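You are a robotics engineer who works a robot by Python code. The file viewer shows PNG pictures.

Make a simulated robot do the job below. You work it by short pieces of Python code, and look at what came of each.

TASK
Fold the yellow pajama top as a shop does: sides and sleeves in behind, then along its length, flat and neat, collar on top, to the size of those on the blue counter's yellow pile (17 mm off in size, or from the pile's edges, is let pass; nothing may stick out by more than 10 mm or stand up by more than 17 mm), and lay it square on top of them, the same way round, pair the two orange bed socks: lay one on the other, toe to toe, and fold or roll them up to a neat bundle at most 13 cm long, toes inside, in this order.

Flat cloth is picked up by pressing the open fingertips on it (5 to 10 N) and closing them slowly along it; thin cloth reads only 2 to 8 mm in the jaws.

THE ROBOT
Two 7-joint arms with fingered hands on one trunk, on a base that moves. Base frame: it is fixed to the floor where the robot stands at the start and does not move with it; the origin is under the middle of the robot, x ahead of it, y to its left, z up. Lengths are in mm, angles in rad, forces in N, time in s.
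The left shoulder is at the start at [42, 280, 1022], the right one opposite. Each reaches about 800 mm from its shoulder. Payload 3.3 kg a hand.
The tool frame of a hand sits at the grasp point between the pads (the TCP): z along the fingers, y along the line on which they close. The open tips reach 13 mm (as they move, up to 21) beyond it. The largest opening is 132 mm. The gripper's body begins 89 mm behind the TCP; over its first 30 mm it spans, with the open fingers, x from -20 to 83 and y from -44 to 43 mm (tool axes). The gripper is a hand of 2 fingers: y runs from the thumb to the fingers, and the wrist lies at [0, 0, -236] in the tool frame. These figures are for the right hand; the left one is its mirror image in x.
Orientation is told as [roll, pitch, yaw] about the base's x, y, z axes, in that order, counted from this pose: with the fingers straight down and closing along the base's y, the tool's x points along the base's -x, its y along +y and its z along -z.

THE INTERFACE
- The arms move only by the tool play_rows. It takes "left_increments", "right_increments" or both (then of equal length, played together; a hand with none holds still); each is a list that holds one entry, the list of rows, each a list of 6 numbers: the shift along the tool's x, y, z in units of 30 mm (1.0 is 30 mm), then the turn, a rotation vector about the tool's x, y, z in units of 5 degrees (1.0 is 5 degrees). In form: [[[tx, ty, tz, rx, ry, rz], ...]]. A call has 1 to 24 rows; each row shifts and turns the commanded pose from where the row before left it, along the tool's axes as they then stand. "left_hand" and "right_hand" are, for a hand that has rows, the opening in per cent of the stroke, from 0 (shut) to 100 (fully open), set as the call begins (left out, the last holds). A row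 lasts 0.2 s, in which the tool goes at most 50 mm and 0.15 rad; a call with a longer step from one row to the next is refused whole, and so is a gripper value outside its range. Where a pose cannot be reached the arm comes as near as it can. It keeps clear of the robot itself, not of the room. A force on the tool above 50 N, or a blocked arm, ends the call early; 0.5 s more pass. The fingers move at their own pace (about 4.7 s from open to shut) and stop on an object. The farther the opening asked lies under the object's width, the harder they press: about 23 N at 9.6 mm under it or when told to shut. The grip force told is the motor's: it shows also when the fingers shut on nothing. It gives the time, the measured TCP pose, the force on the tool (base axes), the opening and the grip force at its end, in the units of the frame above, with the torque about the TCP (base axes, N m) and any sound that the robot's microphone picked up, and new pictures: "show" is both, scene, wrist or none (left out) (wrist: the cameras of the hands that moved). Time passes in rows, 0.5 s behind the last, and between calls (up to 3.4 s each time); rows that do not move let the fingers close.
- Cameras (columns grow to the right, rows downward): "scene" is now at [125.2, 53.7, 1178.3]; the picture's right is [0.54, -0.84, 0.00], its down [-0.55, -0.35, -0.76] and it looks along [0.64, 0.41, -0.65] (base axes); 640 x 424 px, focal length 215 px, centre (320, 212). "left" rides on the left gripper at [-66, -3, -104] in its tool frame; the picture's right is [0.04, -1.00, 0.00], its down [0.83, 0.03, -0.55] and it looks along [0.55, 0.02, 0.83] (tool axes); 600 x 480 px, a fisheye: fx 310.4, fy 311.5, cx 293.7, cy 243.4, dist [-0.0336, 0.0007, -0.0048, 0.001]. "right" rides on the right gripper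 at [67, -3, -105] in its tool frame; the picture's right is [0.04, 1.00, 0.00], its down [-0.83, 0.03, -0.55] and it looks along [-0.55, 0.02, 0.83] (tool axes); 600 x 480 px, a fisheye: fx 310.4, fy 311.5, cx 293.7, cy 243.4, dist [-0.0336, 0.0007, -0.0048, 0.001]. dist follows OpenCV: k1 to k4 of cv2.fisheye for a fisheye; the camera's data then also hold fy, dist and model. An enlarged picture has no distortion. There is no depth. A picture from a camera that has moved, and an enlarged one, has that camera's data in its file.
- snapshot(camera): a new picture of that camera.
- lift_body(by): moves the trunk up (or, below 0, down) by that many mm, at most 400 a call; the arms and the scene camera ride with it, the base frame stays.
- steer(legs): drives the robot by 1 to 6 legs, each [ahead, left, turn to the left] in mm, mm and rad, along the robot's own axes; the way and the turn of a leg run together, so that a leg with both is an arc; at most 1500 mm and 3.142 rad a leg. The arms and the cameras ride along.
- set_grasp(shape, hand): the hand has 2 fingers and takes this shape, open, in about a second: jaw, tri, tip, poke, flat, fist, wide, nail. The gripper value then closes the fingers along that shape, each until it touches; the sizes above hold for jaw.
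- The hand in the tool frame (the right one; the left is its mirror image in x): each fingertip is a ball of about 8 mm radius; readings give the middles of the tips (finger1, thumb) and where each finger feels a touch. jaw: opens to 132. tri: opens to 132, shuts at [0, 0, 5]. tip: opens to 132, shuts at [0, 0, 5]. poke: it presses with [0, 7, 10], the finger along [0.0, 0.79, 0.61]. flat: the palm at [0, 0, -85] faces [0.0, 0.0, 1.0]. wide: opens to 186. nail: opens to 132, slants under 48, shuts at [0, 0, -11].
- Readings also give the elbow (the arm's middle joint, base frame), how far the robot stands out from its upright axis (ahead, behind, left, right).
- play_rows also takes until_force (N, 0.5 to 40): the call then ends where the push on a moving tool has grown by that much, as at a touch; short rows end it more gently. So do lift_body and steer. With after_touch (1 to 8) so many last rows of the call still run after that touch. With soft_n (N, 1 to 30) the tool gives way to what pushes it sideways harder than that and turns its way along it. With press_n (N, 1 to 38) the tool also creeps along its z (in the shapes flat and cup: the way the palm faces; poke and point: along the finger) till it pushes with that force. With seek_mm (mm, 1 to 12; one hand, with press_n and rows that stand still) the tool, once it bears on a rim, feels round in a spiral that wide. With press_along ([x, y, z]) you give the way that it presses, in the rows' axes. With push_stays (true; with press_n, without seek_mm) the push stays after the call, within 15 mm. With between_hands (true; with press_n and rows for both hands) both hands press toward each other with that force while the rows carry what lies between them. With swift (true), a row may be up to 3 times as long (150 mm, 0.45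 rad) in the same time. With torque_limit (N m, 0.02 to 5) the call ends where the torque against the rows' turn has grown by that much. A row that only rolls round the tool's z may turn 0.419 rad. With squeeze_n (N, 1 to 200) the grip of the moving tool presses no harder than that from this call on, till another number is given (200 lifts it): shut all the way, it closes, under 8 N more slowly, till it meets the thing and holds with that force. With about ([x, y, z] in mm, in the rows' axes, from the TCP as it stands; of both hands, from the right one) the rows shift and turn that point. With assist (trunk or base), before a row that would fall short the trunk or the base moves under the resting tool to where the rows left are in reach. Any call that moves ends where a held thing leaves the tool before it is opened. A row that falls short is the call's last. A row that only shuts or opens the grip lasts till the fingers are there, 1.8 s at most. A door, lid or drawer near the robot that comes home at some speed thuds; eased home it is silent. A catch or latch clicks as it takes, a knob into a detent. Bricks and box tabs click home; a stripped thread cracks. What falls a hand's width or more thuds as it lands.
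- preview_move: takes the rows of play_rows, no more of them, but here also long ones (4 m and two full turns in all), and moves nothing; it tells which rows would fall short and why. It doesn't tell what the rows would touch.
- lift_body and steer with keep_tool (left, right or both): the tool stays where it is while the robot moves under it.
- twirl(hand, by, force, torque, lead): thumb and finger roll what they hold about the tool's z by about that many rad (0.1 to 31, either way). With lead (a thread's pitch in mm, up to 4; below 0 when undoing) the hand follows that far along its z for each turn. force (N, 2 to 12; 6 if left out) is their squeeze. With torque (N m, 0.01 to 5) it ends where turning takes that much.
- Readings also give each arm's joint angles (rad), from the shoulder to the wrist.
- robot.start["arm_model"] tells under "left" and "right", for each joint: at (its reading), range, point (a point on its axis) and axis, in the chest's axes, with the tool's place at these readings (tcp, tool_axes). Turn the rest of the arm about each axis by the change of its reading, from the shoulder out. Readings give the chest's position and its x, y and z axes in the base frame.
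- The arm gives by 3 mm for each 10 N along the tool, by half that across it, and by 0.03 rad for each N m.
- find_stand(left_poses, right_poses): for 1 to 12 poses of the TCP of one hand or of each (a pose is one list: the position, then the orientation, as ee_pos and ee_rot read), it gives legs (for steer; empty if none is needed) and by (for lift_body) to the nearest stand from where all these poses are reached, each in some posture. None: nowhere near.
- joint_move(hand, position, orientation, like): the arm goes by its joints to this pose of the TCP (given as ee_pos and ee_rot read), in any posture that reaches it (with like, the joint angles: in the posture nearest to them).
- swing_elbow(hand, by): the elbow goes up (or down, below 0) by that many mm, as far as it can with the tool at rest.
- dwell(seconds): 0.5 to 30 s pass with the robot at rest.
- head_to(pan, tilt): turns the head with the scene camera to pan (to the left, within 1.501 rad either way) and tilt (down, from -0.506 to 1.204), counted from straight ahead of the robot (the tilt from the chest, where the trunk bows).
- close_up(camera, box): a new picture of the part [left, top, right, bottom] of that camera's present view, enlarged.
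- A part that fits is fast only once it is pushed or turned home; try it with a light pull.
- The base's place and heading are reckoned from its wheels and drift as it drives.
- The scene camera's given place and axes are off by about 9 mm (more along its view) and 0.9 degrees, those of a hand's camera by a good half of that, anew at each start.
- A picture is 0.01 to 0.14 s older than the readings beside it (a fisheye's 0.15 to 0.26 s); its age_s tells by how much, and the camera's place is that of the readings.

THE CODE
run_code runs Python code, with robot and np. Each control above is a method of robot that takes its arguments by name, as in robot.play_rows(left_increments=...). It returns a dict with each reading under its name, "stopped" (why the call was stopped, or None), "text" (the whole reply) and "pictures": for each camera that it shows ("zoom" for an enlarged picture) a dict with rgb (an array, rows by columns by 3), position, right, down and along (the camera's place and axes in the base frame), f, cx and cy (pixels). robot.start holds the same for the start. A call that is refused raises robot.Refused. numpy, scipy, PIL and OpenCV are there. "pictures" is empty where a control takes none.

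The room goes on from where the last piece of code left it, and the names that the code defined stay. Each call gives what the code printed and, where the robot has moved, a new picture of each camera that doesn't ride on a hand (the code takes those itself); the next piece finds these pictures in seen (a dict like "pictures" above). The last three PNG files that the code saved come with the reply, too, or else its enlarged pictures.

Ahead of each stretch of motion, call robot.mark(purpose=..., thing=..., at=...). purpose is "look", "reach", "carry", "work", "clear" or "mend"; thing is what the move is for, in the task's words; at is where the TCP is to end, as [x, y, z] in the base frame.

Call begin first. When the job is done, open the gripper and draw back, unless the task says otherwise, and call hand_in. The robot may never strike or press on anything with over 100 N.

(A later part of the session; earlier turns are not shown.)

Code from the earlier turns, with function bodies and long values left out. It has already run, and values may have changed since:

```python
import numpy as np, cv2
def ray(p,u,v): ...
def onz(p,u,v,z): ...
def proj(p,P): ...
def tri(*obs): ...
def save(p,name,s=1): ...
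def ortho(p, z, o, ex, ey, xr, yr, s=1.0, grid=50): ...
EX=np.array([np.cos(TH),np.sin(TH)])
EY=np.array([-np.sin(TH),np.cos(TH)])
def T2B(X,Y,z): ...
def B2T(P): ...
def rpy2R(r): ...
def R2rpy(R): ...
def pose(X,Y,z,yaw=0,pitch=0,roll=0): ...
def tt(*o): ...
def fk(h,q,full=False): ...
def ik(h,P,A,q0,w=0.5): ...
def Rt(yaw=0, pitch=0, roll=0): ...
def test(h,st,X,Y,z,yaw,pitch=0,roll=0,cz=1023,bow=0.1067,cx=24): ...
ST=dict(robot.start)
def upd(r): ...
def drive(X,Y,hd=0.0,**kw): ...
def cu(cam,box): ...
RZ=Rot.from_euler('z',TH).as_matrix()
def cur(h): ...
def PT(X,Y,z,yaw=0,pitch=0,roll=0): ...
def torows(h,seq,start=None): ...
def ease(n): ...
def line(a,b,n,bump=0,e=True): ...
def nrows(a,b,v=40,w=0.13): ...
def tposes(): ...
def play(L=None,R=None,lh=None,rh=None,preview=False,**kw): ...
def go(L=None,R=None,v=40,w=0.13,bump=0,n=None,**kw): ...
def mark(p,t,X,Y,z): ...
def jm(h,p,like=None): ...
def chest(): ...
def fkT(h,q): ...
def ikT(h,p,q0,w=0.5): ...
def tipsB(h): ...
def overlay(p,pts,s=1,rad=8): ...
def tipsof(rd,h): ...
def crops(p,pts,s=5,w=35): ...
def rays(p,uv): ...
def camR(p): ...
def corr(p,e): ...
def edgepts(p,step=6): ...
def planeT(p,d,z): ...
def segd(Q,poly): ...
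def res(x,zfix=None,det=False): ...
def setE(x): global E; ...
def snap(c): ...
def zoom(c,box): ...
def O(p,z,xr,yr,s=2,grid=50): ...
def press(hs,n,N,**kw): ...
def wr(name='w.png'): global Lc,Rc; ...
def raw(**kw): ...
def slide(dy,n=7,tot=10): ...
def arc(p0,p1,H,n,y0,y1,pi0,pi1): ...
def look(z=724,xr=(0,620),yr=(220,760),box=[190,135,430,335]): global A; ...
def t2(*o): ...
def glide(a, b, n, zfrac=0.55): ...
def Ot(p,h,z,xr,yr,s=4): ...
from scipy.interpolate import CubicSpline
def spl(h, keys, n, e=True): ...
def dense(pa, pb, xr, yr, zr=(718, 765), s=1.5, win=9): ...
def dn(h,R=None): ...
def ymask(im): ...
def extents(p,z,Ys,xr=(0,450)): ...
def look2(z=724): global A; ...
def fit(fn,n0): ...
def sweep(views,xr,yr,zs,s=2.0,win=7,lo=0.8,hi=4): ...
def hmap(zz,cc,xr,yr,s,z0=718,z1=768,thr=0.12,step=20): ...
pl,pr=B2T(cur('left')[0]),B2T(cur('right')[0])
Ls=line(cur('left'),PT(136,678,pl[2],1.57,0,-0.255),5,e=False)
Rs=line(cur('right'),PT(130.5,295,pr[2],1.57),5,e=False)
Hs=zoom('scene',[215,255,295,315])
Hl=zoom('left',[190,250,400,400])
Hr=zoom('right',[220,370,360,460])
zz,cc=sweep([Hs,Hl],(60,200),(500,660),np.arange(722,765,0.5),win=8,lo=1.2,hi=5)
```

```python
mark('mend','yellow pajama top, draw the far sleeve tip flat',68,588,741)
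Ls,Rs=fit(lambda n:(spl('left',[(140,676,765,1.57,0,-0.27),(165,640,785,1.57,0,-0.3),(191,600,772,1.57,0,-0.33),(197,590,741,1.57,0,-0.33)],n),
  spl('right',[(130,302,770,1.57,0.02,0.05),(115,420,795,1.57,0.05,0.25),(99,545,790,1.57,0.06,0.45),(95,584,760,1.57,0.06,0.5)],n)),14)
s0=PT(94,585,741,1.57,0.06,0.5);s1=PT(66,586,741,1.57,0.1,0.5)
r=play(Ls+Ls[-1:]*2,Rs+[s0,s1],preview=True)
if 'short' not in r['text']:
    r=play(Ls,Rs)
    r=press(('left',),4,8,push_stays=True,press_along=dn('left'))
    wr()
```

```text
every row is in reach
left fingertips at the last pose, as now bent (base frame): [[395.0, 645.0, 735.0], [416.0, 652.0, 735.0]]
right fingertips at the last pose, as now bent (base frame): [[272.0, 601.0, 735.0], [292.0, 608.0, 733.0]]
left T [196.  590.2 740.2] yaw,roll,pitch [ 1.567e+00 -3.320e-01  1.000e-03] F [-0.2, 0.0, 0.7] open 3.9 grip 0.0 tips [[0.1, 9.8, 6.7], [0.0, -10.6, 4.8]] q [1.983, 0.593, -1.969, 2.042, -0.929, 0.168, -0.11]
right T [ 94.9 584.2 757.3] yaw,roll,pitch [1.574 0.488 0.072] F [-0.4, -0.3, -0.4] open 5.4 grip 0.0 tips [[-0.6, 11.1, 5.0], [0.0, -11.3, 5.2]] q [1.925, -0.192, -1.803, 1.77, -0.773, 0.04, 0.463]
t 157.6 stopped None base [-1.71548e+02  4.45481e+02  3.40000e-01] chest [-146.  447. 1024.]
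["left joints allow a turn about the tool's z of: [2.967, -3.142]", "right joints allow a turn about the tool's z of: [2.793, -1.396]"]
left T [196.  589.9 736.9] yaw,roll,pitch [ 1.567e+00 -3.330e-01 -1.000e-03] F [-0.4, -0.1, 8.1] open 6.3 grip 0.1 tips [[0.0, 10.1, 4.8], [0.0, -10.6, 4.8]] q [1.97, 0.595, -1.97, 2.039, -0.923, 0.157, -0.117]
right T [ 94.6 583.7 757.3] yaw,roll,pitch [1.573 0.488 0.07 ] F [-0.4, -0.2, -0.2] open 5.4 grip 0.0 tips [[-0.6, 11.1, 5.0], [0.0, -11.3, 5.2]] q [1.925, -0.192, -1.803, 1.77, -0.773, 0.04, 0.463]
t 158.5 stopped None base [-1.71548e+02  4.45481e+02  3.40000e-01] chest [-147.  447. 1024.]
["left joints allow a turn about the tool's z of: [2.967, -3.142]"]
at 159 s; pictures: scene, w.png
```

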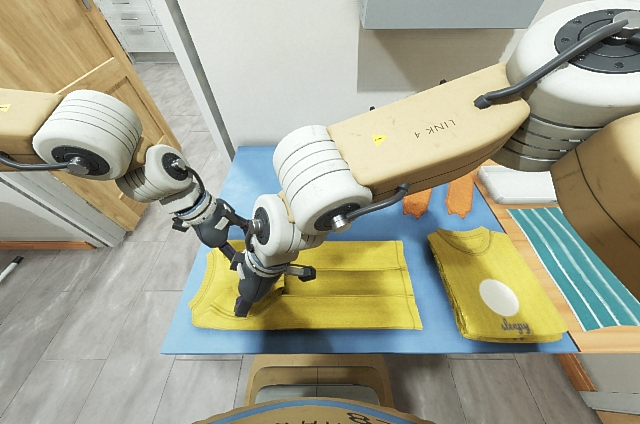

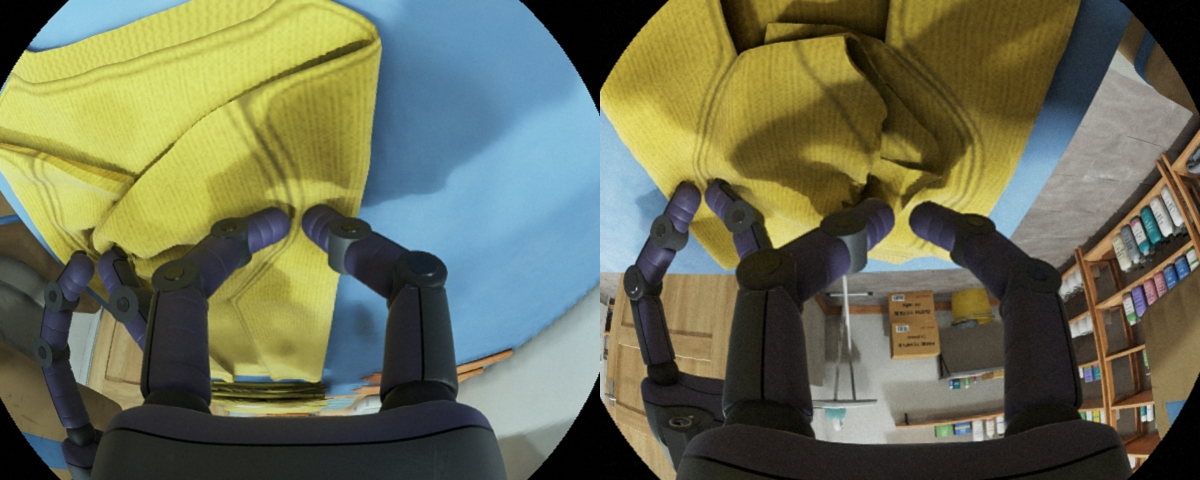

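```python
s0=PT(92,586,741,1.57,0.05,0.5);s1=PT(65,587,741,1.57,0.08,0.5)
Rs=line(cur('right'),s0,3,e=False)+line(s0,s1,6,e=False)
r=play(None,Rs,press_n=2,press_along=dn('right'))
Rs=line(cur('right'),PT(68,560,785,1.57,0.1,0.48),6)
r=play(None,Rs);wr()
save(np.hstack([zoom('left',[40,100,300,340])['rgb'],zoom('right',[100,60,400,300])['rgb']]),'a.png')
```

```text
left T [196.2 590.  737.4] yaw,roll,pitch [ 1.567e+00 -3.330e-01  1.000e-03] F [-0.4, -0.2, 7.3] open 5.4 grip 0.1 tips [[-0.4, 11.6, 5.2], [0.0, -10.6, 4.8]] q [1.972, 0.595, -1.97, 2.037, -0.925, 0.161, -0.119]
right T [ 65.5 587.1 739.6] yaw,roll,pitch [1.565 0.506 0.074] F [0.9, 0.3, 1.6] open 5.7 grip 0.1 tips [[-0.6, 11.1, 5.0], [0.0, -11.3, 5.2]] q [1.871, -0.223, -1.813, 1.841, -0.768, -0.079, 0.52]
t 160.8 stopped None base [-1.71548e+02  4.45481e+02  3.40000e-01] chest [-147.  447. 1024.]
["right joints allow a turn about the tool's z of: [2.618, -1.047]"]
left T [196.5 589.9 737.2] yaw,roll,pitch [ 1.567e+00 -3.330e-01 -1.000e-03] F [-0.3, -0.3, 7.7] open 6.0 grip 0.1 tips [[-0.4, 11.6, 5.2], [0.0, -10.6, 4.8]] q [1.97, 0.595, -1.97, 2.037, -0.923, 0.159, -0.119]
right T [ 67.6 560.8 784.2] yaw,roll,pitch [1.568 0.48  0.097] F [-0.1, -0.2, 0.0] open 5.7 grip 0.0 tips [[-0.6, 11.1, 5.0], [0.0, -11.3, 5.2]] q [1.972, -0.124, -1.712, 1.93, -0.836, 0.045, 0.579]
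t 162.5 stopped None base [-1.71548e+02  4.45481e+02  3.40000e-01] chest [-147.  447. 1024.]
["right joints allow a turn about the tool's z of: [2.618, -2.967]"]
at 162 s; pictures: scene, w.png, a.png
```

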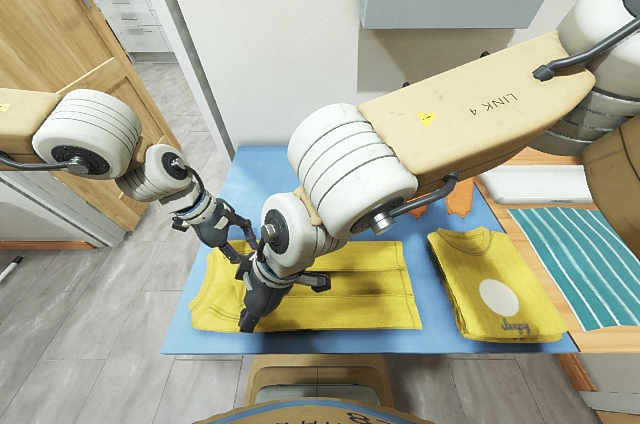

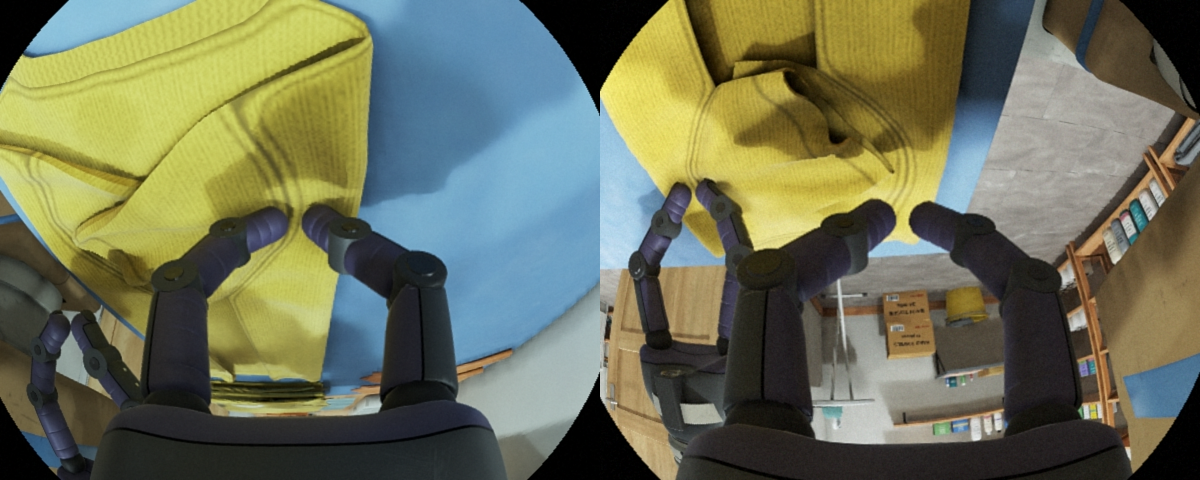

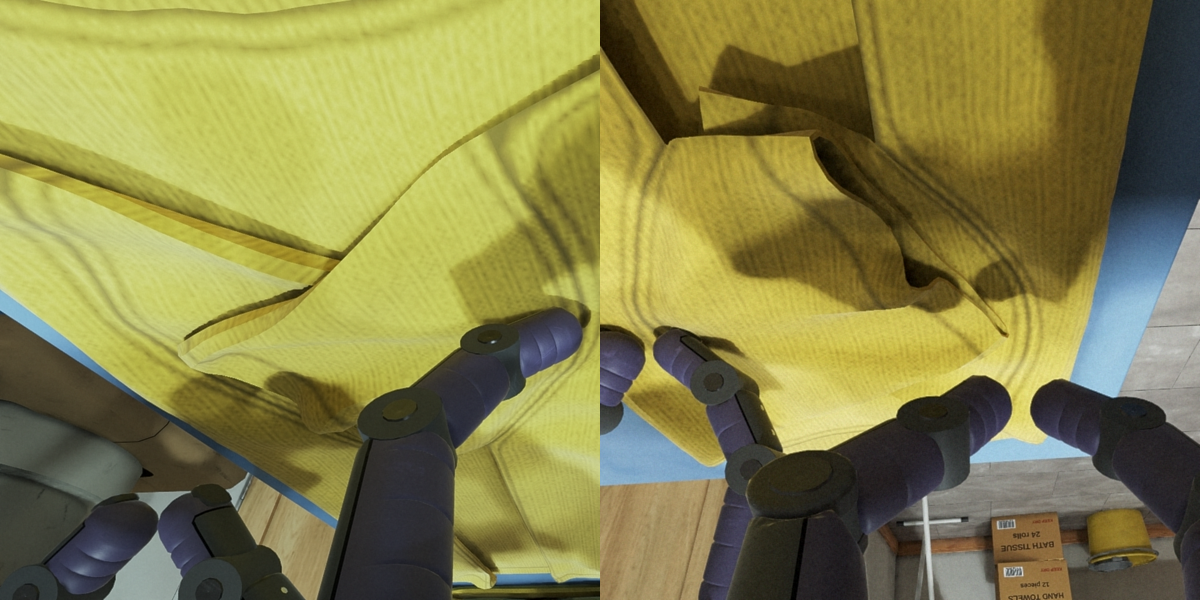

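```python
C0=np.array([191.5,503.5])
def rig(P,th):
    R=np.array([[np.cos(th),-np.sin(th)],[np.sin(th),np.cos(th)]]);return C0+R@(np.array(P)-C0)+np.sin(2*th)*np.array([42,24])
def turnL(th): s=th/(np.pi/2);return PT(*rig((196.5,590),th),737.4,1.57+th,0.12*s,-0.33-0.07*s)
def turnR(th): s=th/(np.pi/2);u=np.sin(min(1,s*1.15)*np.pi/2);return PT(*rig((205,325),th),738,th,-0.47*u,0.2+0.28*s)
Rs0=fit(lambda n:(None,spl('right',[(100,480,800,1.25,0.07,0.42),(160,390,795,0.65,0.03,0.3),(198,332,772,0.12,0,0.22),(205,325,742,0,0,0.2)],n)),14)[1]
ths=np.pi/2*np.arange(1,11)/10
r=play([cur('left')]*7+[turnL(t) for t in ths],Rs0[::-3][::-1][-7:]+[turnR(t) for t in ths] if len(Rs0[::-3])>=7 else [Rs0[0]]*(7-len(Rs0[::-3]))+Rs0[::-3][::-1]+[turnR(t) for t in ths],preview=True)
print(len(Rs0),[rig(p,np.pi/2).round() for p in[(134,700),(43,253),(225,253)]])
```

```text
every row is in reach
left fingertips at the last pose, as now bent (base frame): [[350.0, 532.0, 733.0], [342.0, 550.0, 725.0]]
right fingertips at the last pose, as now bent (base frame): [[585.0, 638.0, 728.0], [604.0, 644.0, 738.0]]
24 [array([ -5., 446.]), array([442., 355.]), array([442., 537.])]
at 162 s; pictures: scene
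```

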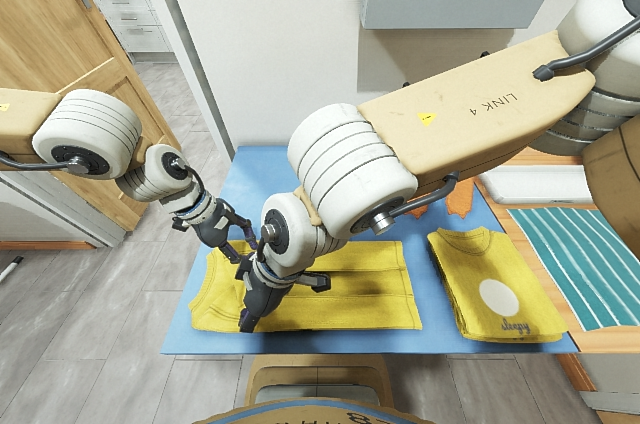

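```python
mark('reach','yellow pajama top, far flap near the hem',205,325,738)
Rs0=spl('right',[(100,480,800,1.2,0.07,0.42),(160,390,795,0.65,0.03,0.3),(198,332,772,0.15,0,0.22),(205,325,741,0,0,0.2)],16)
r=play(None,Rs0,swift=True)
mark('work','yellow pajama top, turn the strip',*rig((205,325),np.pi/2),738)
ths=np.pi/4*ease(11)
def dz(h,seq,p0):
    d=cur(h)[0][2]-p0[0][2];return [(P+np.array([0,0,d]),R) for P,R in seq]
Ls=[cur('left')]*3+dz('left',[turnL(t) for t in ths],turnL(0));Rs=line(cur('right'),turnR(0),1)*3+[turnR(t) for t in ths]
r=play(Ls,Rs,press_n=4)
A=zoom('scene',[165,150,435,370]);save(O(A,724,(-40,500),(200,760),1.7),'o1.png');wr()
```

```text
left T [196.6 589.8 737.3] yaw,roll,pitch [ 1.567e+00 -3.320e-01  1.000e-03] F [-0.7, 0.3, 7.5] open 5.7 grip 0.2 tips [[-0.4, 11.6, 5.2], [0.0, -10.6, 4.8]] q [1.97, 0.595, -1.97, 2.037, -0.925, 0.161, -0.12]
right T [205.1 324.4 740.5] yaw,roll,pitch [0.003 0.202 0.004] F [-0.3, -0.4, 0.4] open 6.3 grip 0.0 tips [[-0.6, 11.1, 5.0], [-0.5, -10.4, 3.9]] q [1.927, 0.414, -1.845, 1.922, -1.127, 0.169, 1.525]
t 166.7 stopped None base [-1.71548e+02  4.45481e+02  3.40000e-01] chest [-147.  446. 1024.]
["right joints allow a turn about the tool's z of: [1.571, -4.712]"]
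left T [176.7 593.9 740.2] yaw,roll,pitch [ 2.356 -0.361  0.051] F [0.9, 0.3, 5.4] open 3.9 grip 0.1 tips [[0.1, 10.2, 5.8], [0.0, -10.6, 4.8]] q [1.906, 0.665, -1.868, 2.084, -0.997, 0.182, 0.67]
right T [370.2 411.6 739.8] yaw,roll,pitch [ 0.783  0.341 -0.369] F [-0.1, -0.6, -0.1] open 5.7 grip 0.0 tips [[-0.6, 11.1, 5.0], [0.0, -10.7, 5.1]] q [1.876, 0.155, -1.988, 1.393, -0.782, 0.017, 0.459]
t 170.1 stopped None base [-1.71548e+02  4.45481e+02  3.40000e-01] chest [-146.  447. 1024.]
["left joints allow a turn about the tool's z of: [3.665, -2.269]", "right joints allow a turn about the tool's z of: [3.142, -3.84]"]
at 171 s; pictures: scene, o1.png, w.png
```

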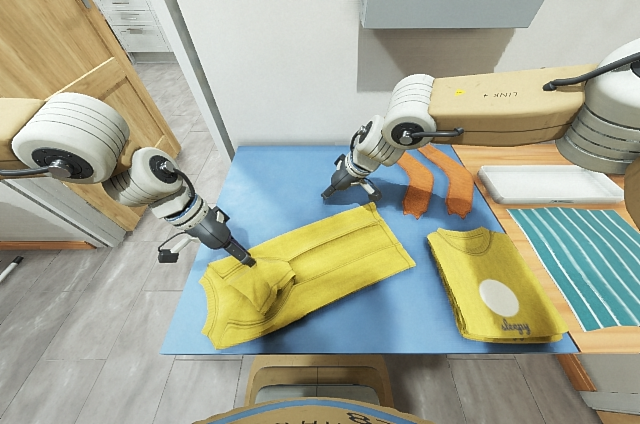

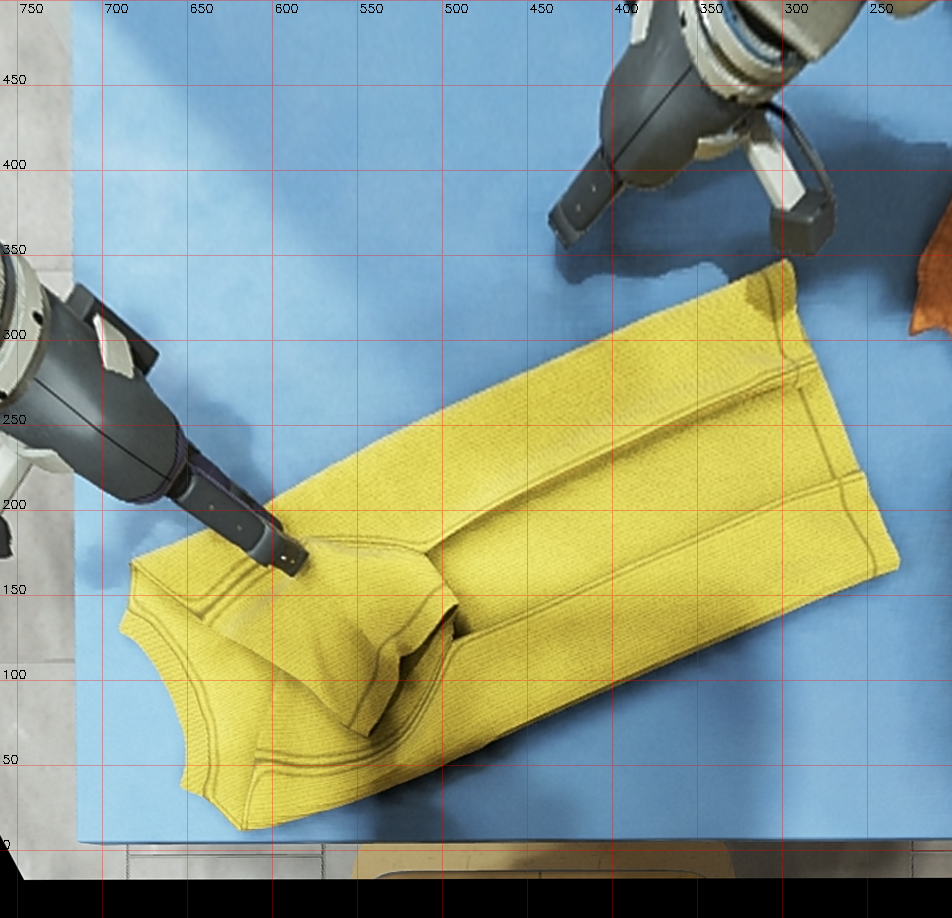

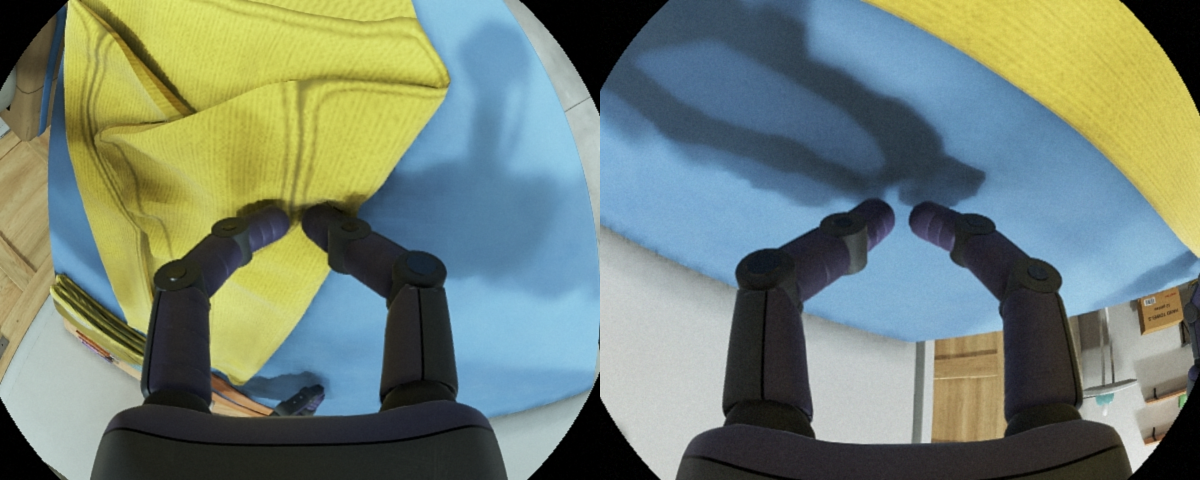

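```python
def Orot(p,z,c,ang,ur,vr,s=2,grid=20):
    # image up = direction ang (table frame), origin c
    o=T2B(c[0],c[1],0)[:2];ex=np.cos(ang)*EX+np.sin(ang)*EY;ey=-np.sin(ang)*EX+np.cos(ang)*EY
    return ortho(p,z,o,ex,ey,ur,vr,s,grid)
save(Orot(A,725,(175,470),0.42,(-140,140),(-270,270),2.1),'a.png')
```

```text
at 171 s; pictures: a.png
```

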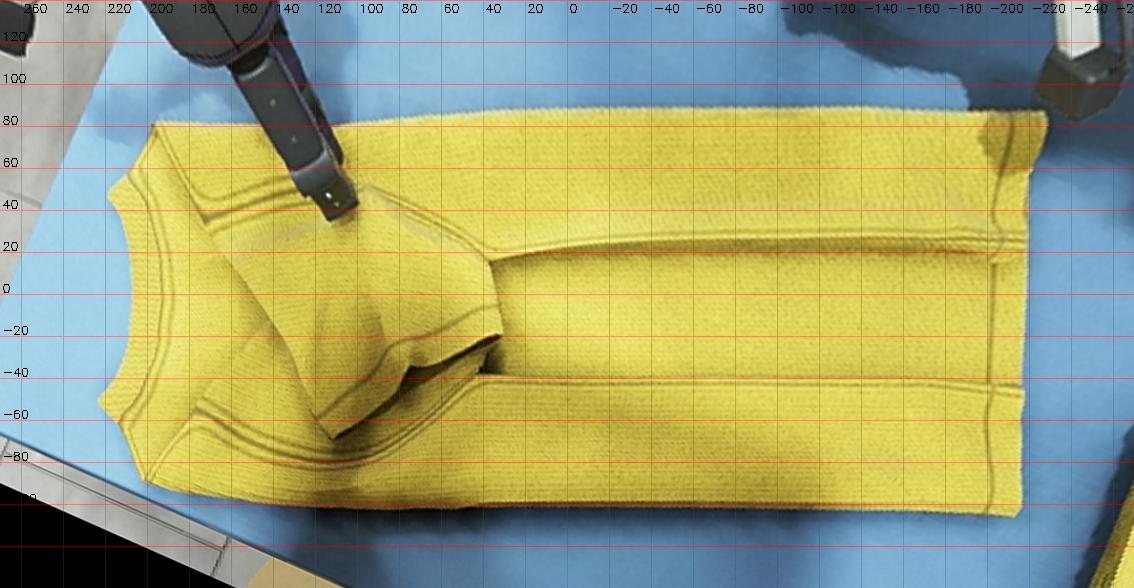

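```python
Hs=zoom('scene',[345,190,435,280]);save(Hs,'a.png',1.5)
Hl=zoom('left',[100,290,300,420]);save(Hl,'b.png',1.5)
Hr=zoom('right',[250,0,600,280]);save(Hr,'c.png',1.5)
```

```text
at 171 s; pictures: a.png, b.png, c.png
```

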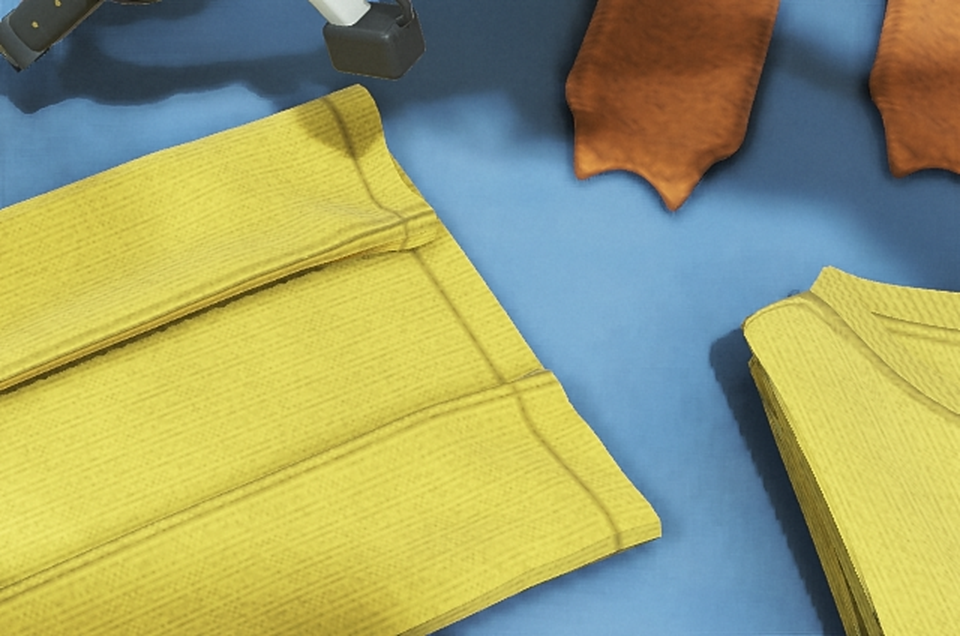

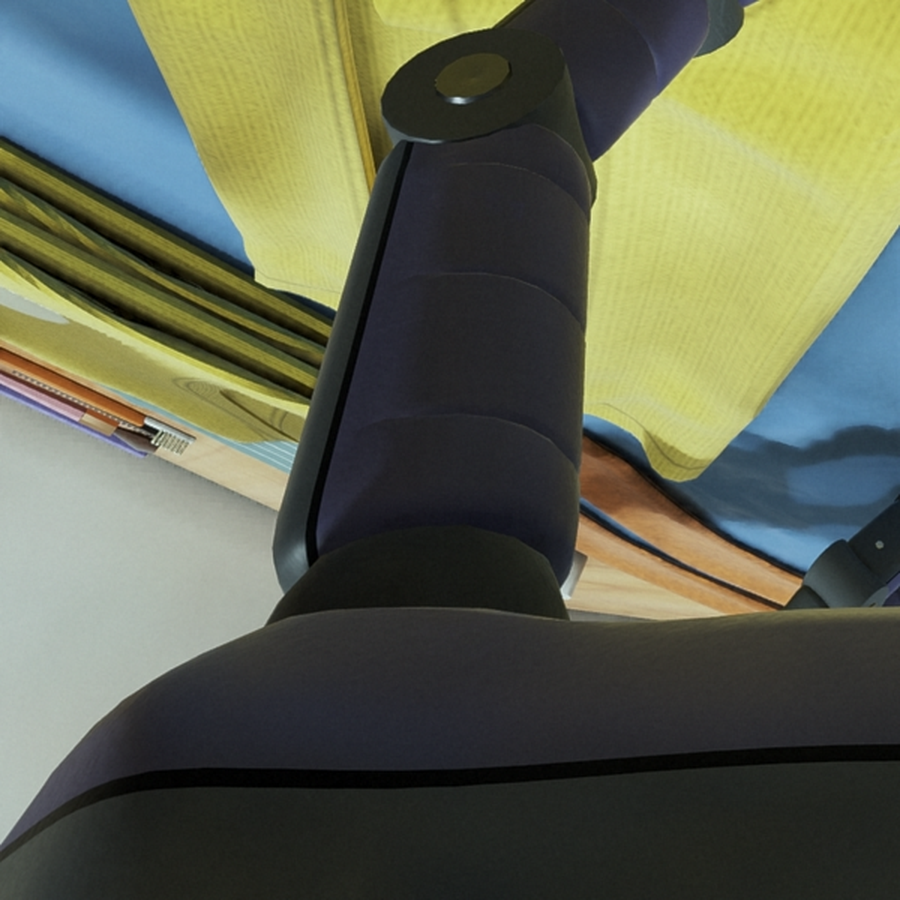

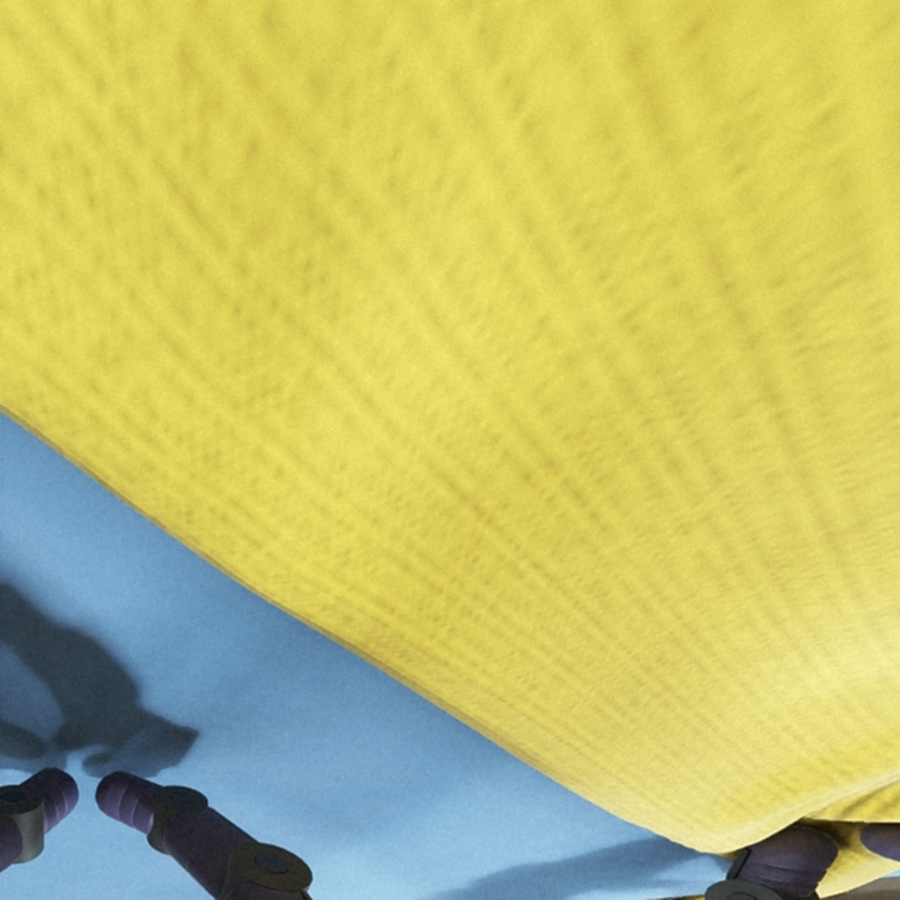

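```python
def ball(h,X,Y,zc,yaw,pitch,roll,mid=True):
    R=RZ@Rt(yaw,pitch,roll);T=[R@np.array(t) for t in ST[h+'_fingertips']]
    low=min(t[2] for t in T);m=(T[0]+T[1])/2
    return T2B(X,Y,0)-np.array([m[0],m[1],0])+np.array([0,0,zc-low]),R
def uv(u,v,c=(175,470),a=0.42): return (c[0]+u*np.cos(a)-v*np.sin(a),c[1]+u*np.sin(a)+v*np.cos(a))
mark('mend','yellow pajama top, stroke the far flap back in',*uv(58,-150),738)
o=(0.42,-0.3,0.14)
k1=ball('right',*uv(84,-150),772,*o);k2=ball('right',*uv(78,-150),735,*o);k3=ball('right',*uv(60,-150),734.2,*o);k4=ball('right',*uv(60,-150),731.5,*o)
def kk(p,e): return tuple(B2T(p[0]))+tuple(e)
Rs=spl('right',[(362,404,765,0.72,-0.36,0.3),(335,384,783,0.55,-0.33,0.2),kk(k1,o),kk(k2,o)],12)+line(k2,k3,4,e=False)+line(k3,k4,2,e=False)
r=play(None,Rs)
A=zoom('scene',[165,150,435,370]);save(Orot(A,725,(175,470),0.42,(-140,140),(-270,270),2.1),'a.png');wr()
```

```text
left T [176.4 593.7 740. ] yaw,roll,pitch [ 2.358 -0.361  0.056] F [0.0, -0.4, 3.2] open 5.1 grip 0.0 tips [[0.1, 10.2, 5.8], [-0.4, -11.0, 4.4]] q [1.902, 0.663, -1.869, 2.079, -0.995, 0.185, 0.668]
right T [289.1 356.4 737.1] yaw,roll,pitch [ 0.417  0.14  -0.3  ] F [0.0, -0.4, 1.4] open 6.0 grip 0.1 tips [[0.7, 9.9, 4.7], [0.0, -10.7, 5.1]] q [1.932, 0.225, -1.913, 1.756, -1.091, -0.099, 1.089]
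t 174.6 stopped None base [-1.71548e+02  4.45481e+02  3.40000e-01] chest [-146.  447. 1024.]
["right joints allow a turn about the tool's z of: [1.92, -4.363]"]
at 175 s; pictures: scene, a.png, w.png
```

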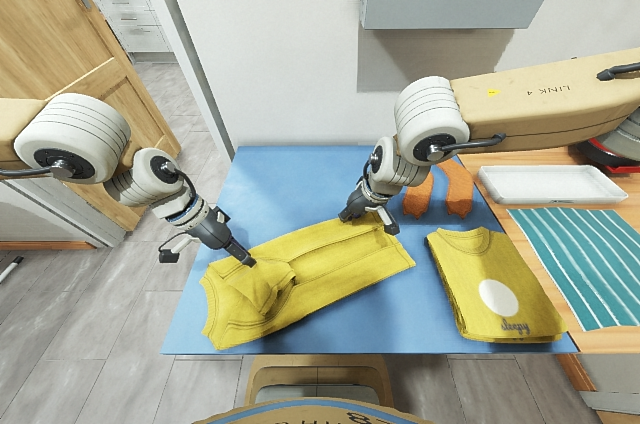

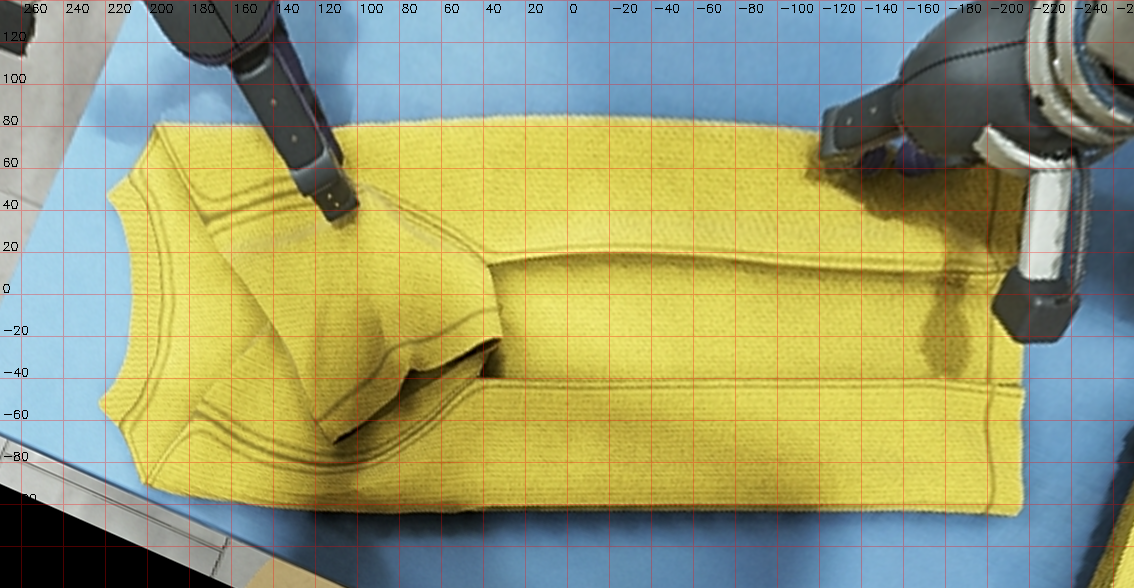

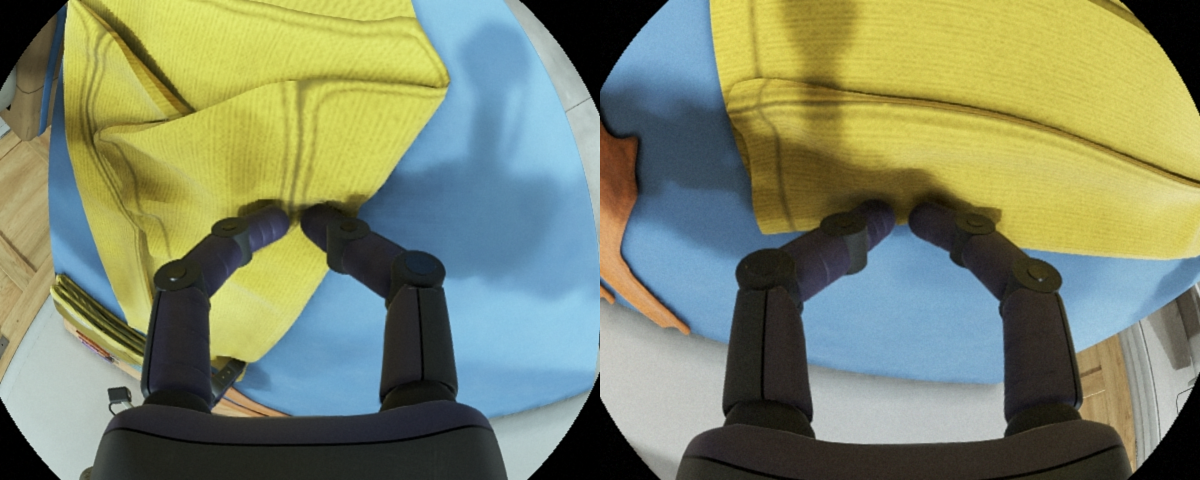

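```python
def lowz(h): return min(t[2] for t in tipsB(h))
def midT(h): t=tipsB(h);return B2T((t[0]+t[1])/2)
zl,zr=lowz('left')-0.8,lowz('right')-1.4;ml,mr=midT('left'),midT('right');print(zl,zr,ml,mr)
d0=mr[:2]-ml[:2];ph0=np.arctan2(d0[1],d0[0]);L0_=np.linalg.norm(d0)
def both(s):
    base=rig((196.5,590),np.pi/4*(1+s));pl=base+(ml[:2]-rig((196.5,590),np.pi/4))*(1-s)
    ph=ph0+(0.02-ph0)*s;pr=pl+(L0_+3*s)*np.array([np.cos(ph),np.sin(ph)])
    return ball('left',*pl,zl,2.358+0.92*s,0.056+0.06*s,-0.361+0.06*s),ball('right',*pr,zr,0.42+1.15*s,-0.3-0.17*min(1,1.4*s),0.14+0.34*s)
sq=[both(0)]*2+[both(s) for s in ease(18)]
Ls,Rs=[a for a,b in sq],[b for a,b in sq]
r=play(Ls,Rs,preview=True)
if 'short' not in r['text']:
    mark('work','yellow pajama top, turn the strip',*B2T(Rs[-1][0]))
    r=play(Ls,Rs)
    A=zoom('scene',[165,140,435,380]);save(O(A,724,(-40,500),(200,760),1.7),'o1.png');wr()
```

```text
731.8273416088963 730.8549484049793 [176.32349638 592.22139249 735.08883795] [290.39608123 356.53386481 732.35022989]
every row is in reach
left fingertips at the last pose, as now bent (base frame): [[350.0, 534.0, 734.0], [340.0, 553.0, 730.0]]
right fingertips at the last pose, as now bent (base frame): [[585.0, 632.0, 730.0], [603.0, 638.0, 740.0]]
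left T [106.  509.6 739.8] yaw,roll,pitch [-3.002 -0.299  0.112] F [2.0, 1.7, 6.4] open 4.8 grip 0.1 tips [[0.1, 10.2, 5.8], [-0.4, -11.0, 4.4]] q [1.847, 0.34, -1.737, 2.18, -1.072, 0.093, 2.012]
right T [367.2 512.2 740.6] yaw,roll,pitch [ 1.579  0.481 -0.469] F [-1.0, -1.7, 3.9] open 5.7 grip 0.0 tips [[-0.5, 11.5, 4.3], [0.0, -10.7, 5.1]] q [1.887, -0.065, -2.138, 1.309, -0.504, -0.033, -0.199]
t 179.2 stopped None base [-1.71548e+02  4.45481e+02  3.40000e-01] chest [-147.  446. 1024.]
["left joints allow a turn about the tool's z of: [5.061, -1.047]", "right joints allow a turn about the tool's z of: [4.538, -3.142]"]
at 179 s; pictures: scene, o1.png, w.png
```

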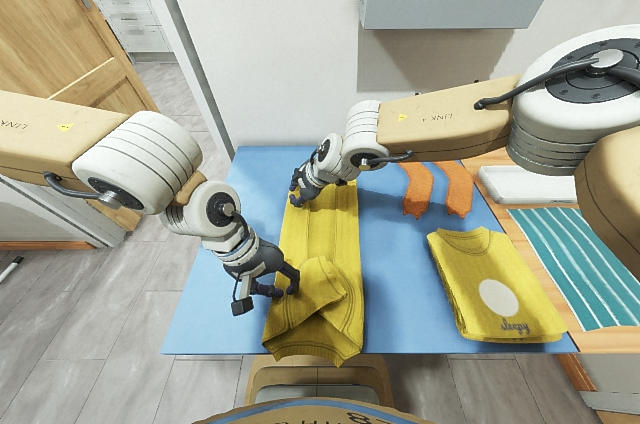

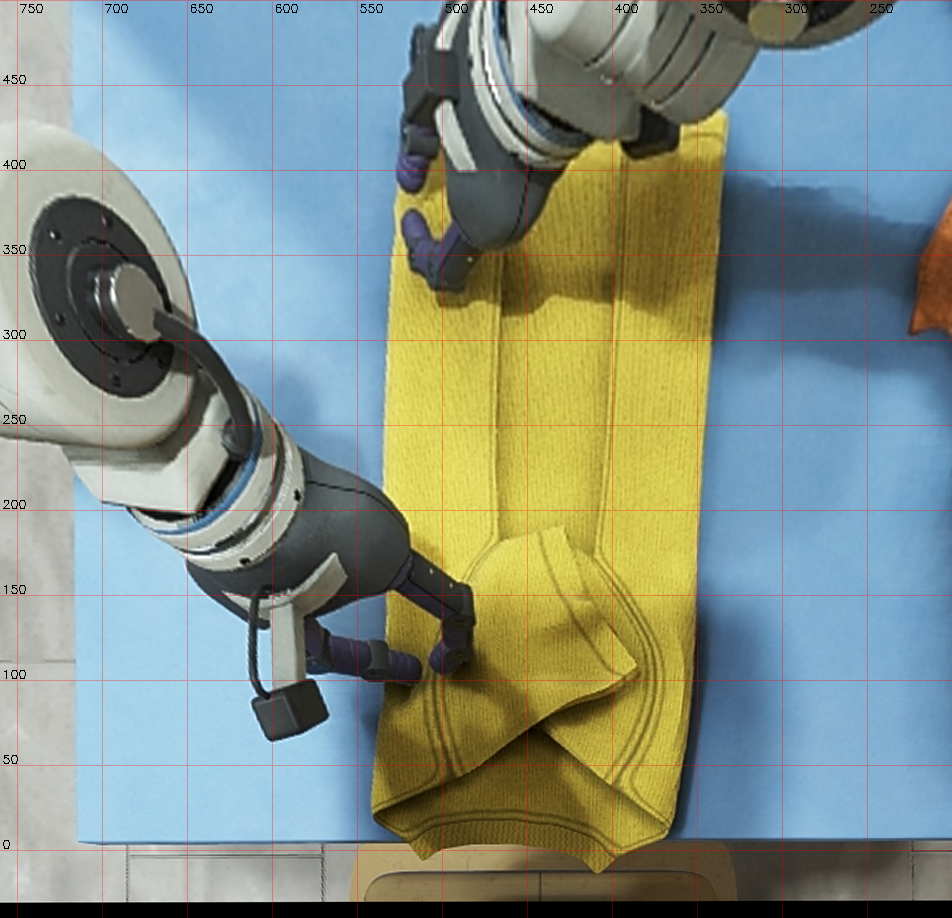

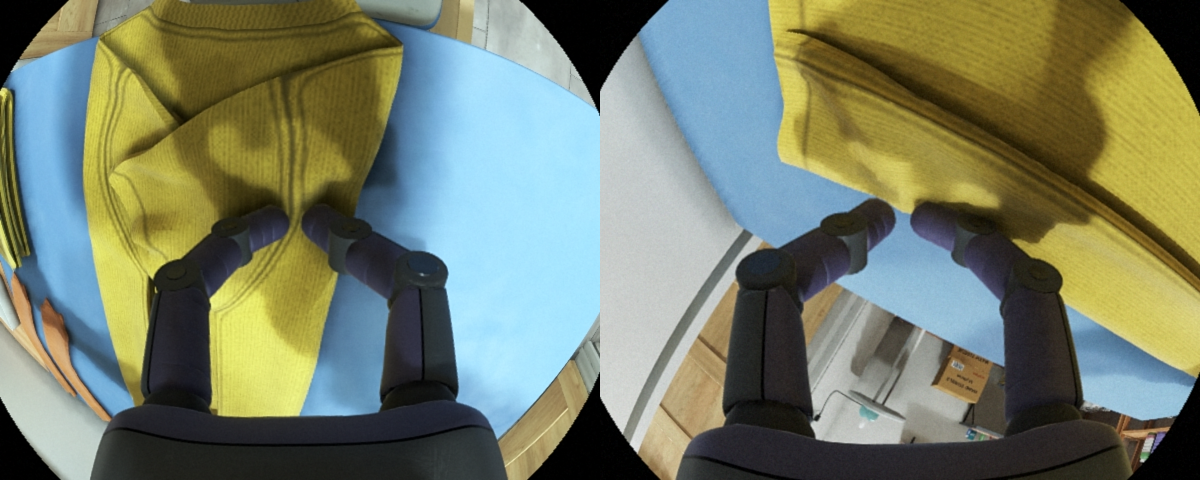

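```python
mark('reach','yellow pajama top, hem corners',405,350,790)
pr=B2T(cur('right')[0]);e=(1.579,-0.469,0.481)
a1=PT(pr[0],pr[1]+1,pr[2]+3.6,*e);a2=PT(pr[0],pr[1]-15,pr[2]+3.6,*e)
Rs=[a1]+line(a1,a2,4,e=False)
P0=cur('right')
def spl_from(k0,keys,n):
    K=np.array([k0]+keys,float);cs=CubicSpline(np.linspace(0,1,len(K)),K,bc_type='natural');return [PT(*cs(s)) for s in ease(n)]
Rs+=spl_from(list(B2T(a2[0]))+list(e),[(365,482,775,1.5,-0.45,0.46),(380,410,795,1.15,-0.42,0.42),(395,345,795,0.76,-0.39,0.39)],12)
Ls=[cur('left')]*3+spl('left',[(110,514,770,3.25,0.08,-0.31),(240,535,800,2.85,-0.15,-0.36),(385,530,795,2.33,-0.39,-0.39)],14)
r=play(Ls,Rs,preview=True)
if 'short' not in r['text']:
    r=play(Ls,Rs,lh=23,rh=23)
    A=zoom('scene',[165,140,435,380]);save(O(A,724,(-40,500),(200,760),1.7),'o1.png');wr()
```

```text
every row is in reach
left fingertips at the last pose, as now bent (base frame): [[600.0, 645.0, 786.0], [610.0, 664.0, 788.0]]
right fingertips at the last pose, as now bent (base frame): [[664.0, 490.0, 789.0], [684.0, 481.0, 789.0]]
Traceback (most recent call last):
  File "code86", line 13, in <module>
    r=play(Ls,Rs,lh=23,rh=23)
  File "code11", line 30, in play
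    r=upd(robot.play_rows(**a,**kw));tposes()
          ~~~~~~~~~~~~~~~^^^^^^^^^^
Refused: row 11 steps farther than a row can; nothing moved
at 179 s; pictures: scene
```

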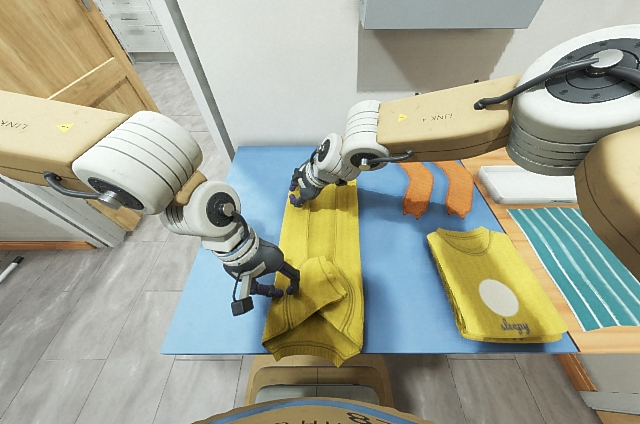

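```python
a3=PT(pr[0],pr[1]-22,pr[2]+22,*e)
Rs=[a1]+line(a1,a2,4,e=False)+line(a2,a3,2,e=False)
pl=B2T(cur('left')[0]);Ls=[cur('left')]*4+line(cur('left'),PT(pl[0]+1,pl[1]+2,pl[2]+22,3.28,0.11,-0.3),3,e=False)
r=play(Ls,Rs)
Ls,Rs=fit(lambda n:(spl('left',[(160,522,792,3.08,0,-0.33),(270,535,802,2.75,-0.2,-0.36),(385,530,795,2.33,-0.39,-0.39)],n),spl('right',[(370,455,785,1.4,-0.45,0.46),(382,400,795,1.1,-0.42,0.42),(395,345,795,0.76,-0.39,0.39)],n)),10)
r=play(Ls,Rs,lh=23,rh=23)
A=zoom('scene',[165,140,435,380]);save(O(A,724,(-40,500),(200,760),1.7),'o1.png');wr()
```

```text
left T [105.7 511.4 759.1] yaw,roll,pitch [-3.004 -0.299  0.116] F [-0.2, 0.1, 0.2] open 4.8 grip 0.0 tips [[0.1, 10.2, 5.8], [-0.2, -10.6, 5.4]] q [1.888, 0.356, -1.698, 2.199, -1.089, 0.15, 2.04]
right T [366.6 490.1 761.4] yaw,roll,pitch [ 1.578  0.481 -0.471] F [0.1, -0.5, -0.1] open 6.0 grip 0.1 tips [[-0.5, 11.5, 4.3], [0.0, -10.7, 5.1]] q [1.943, 0.019, -2.117, 1.412, -0.522, -0.037, -0.199]
t 181.1 stopped None base [-1.71548e+02  4.45481e+02  3.40000e-01] chest [-146.  446. 1024.]
["left joints allow a turn about the tool's z of: [5.061, -0.873]", "right joints allow a turn about the tool's z of: [4.363, -3.142]"]
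left T [385.  530.6 795.1] yaw,roll,pitch [ 2.33  -0.393 -0.39 ] F [-0.3, 0.4, -0.1] open 29.4 grip 0.0 tips [[0.5, 23.2, 6.6], [0.6, -23.8, 5.5]] q [1.957, 0.346, -1.918, 1.464, -0.824, 0.106, 0.319]
right T [394.7 344.6 794.8] yaw,roll,pitch [ 0.756  0.389 -0.386] F [0.0, -0.9, -0.3] open 31.2 grip 0.2 tips [[0.2, 22.7, 5.2], [0.5, -23.7, 4.7]] q [1.986, 0.361, -1.988, 1.438, -0.773, 0.161, 0.36]
t 184.9 stopped None base [-1.71548e+02  4.45481e+02  3.40000e-01] chest [-145.  446. 1024.]
["left joints allow a turn about the tool's z of: [3.665, -2.967]", "right joints allow a turn about the tool's z of: [2.967, -3.665]"]
at 185 s; pictures: scene, o1.png, w.png
```

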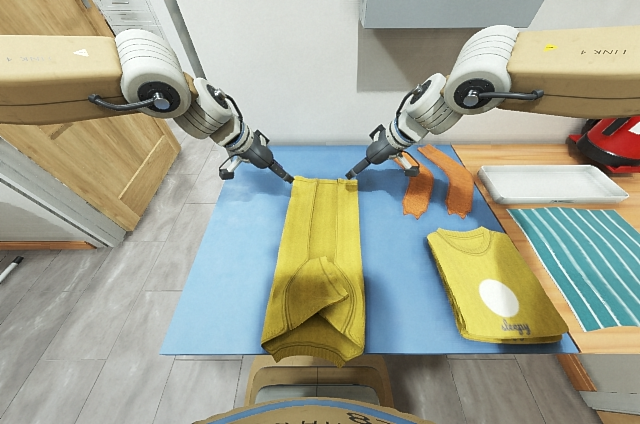

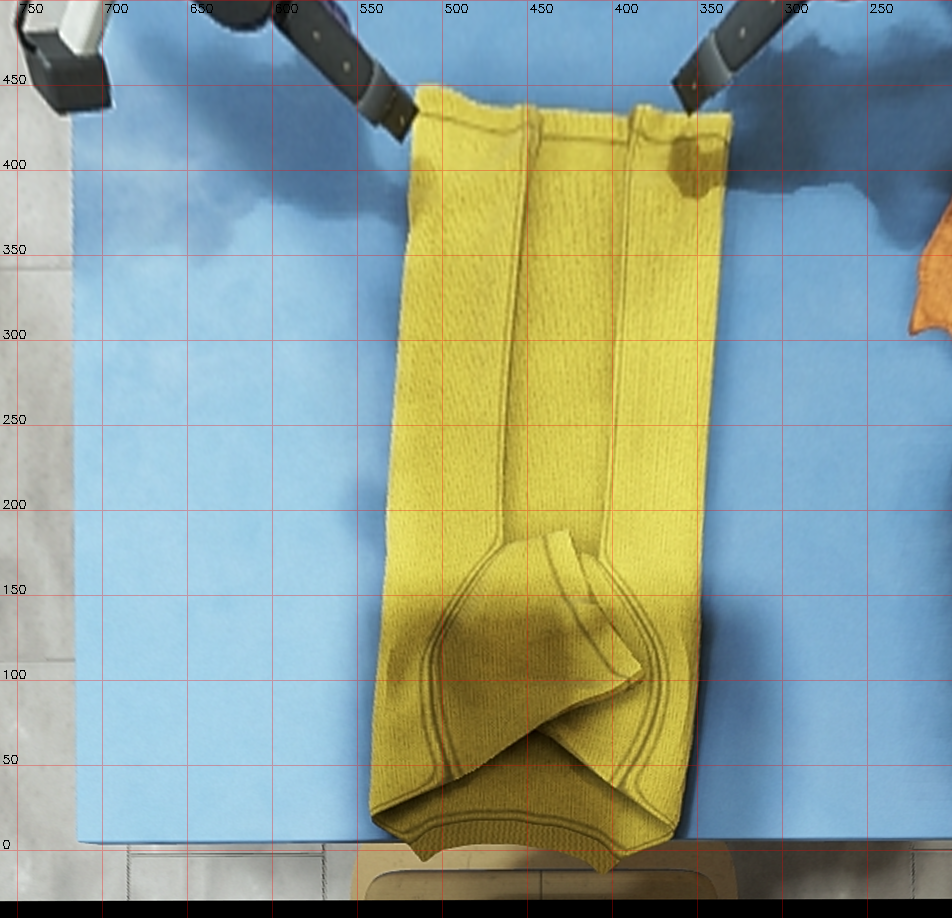

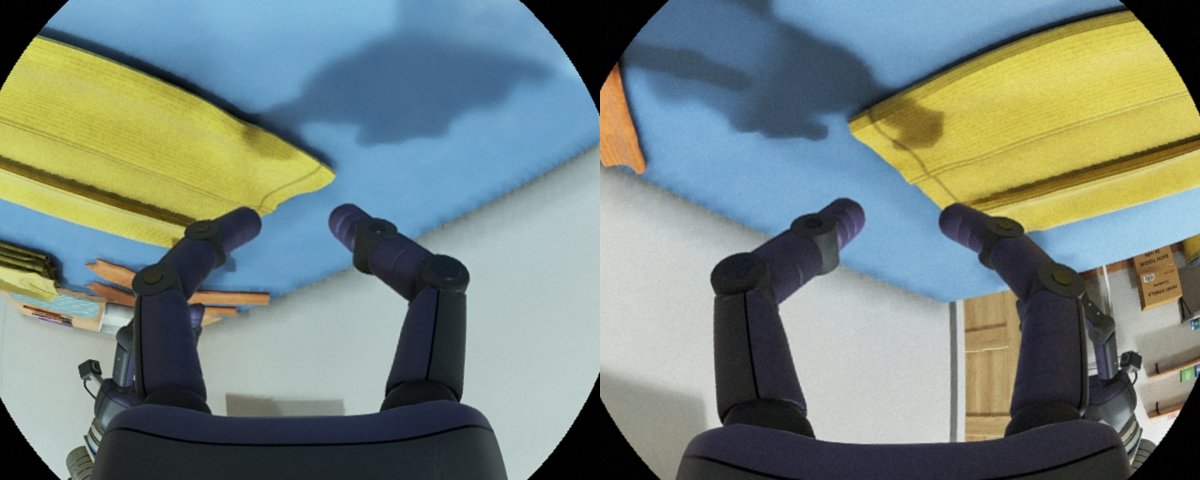

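```python
Hs=zoom('scene',[280,165,370,205]);Hl=zoom('left',[220,100,380,240]);Hr=zoom('right',[210,80,380,230])
save(Hs,'a.png',1.7);save(np.hstack([Hl['rgb'],Hr['rgb']]),'b.png')
save(Orot(A,728,(215,440),-0.063,(-240,240),(-120,120),2.2),'c.png')
```

```text
at 185 s; pictures: a.png, b.png, c.png
```

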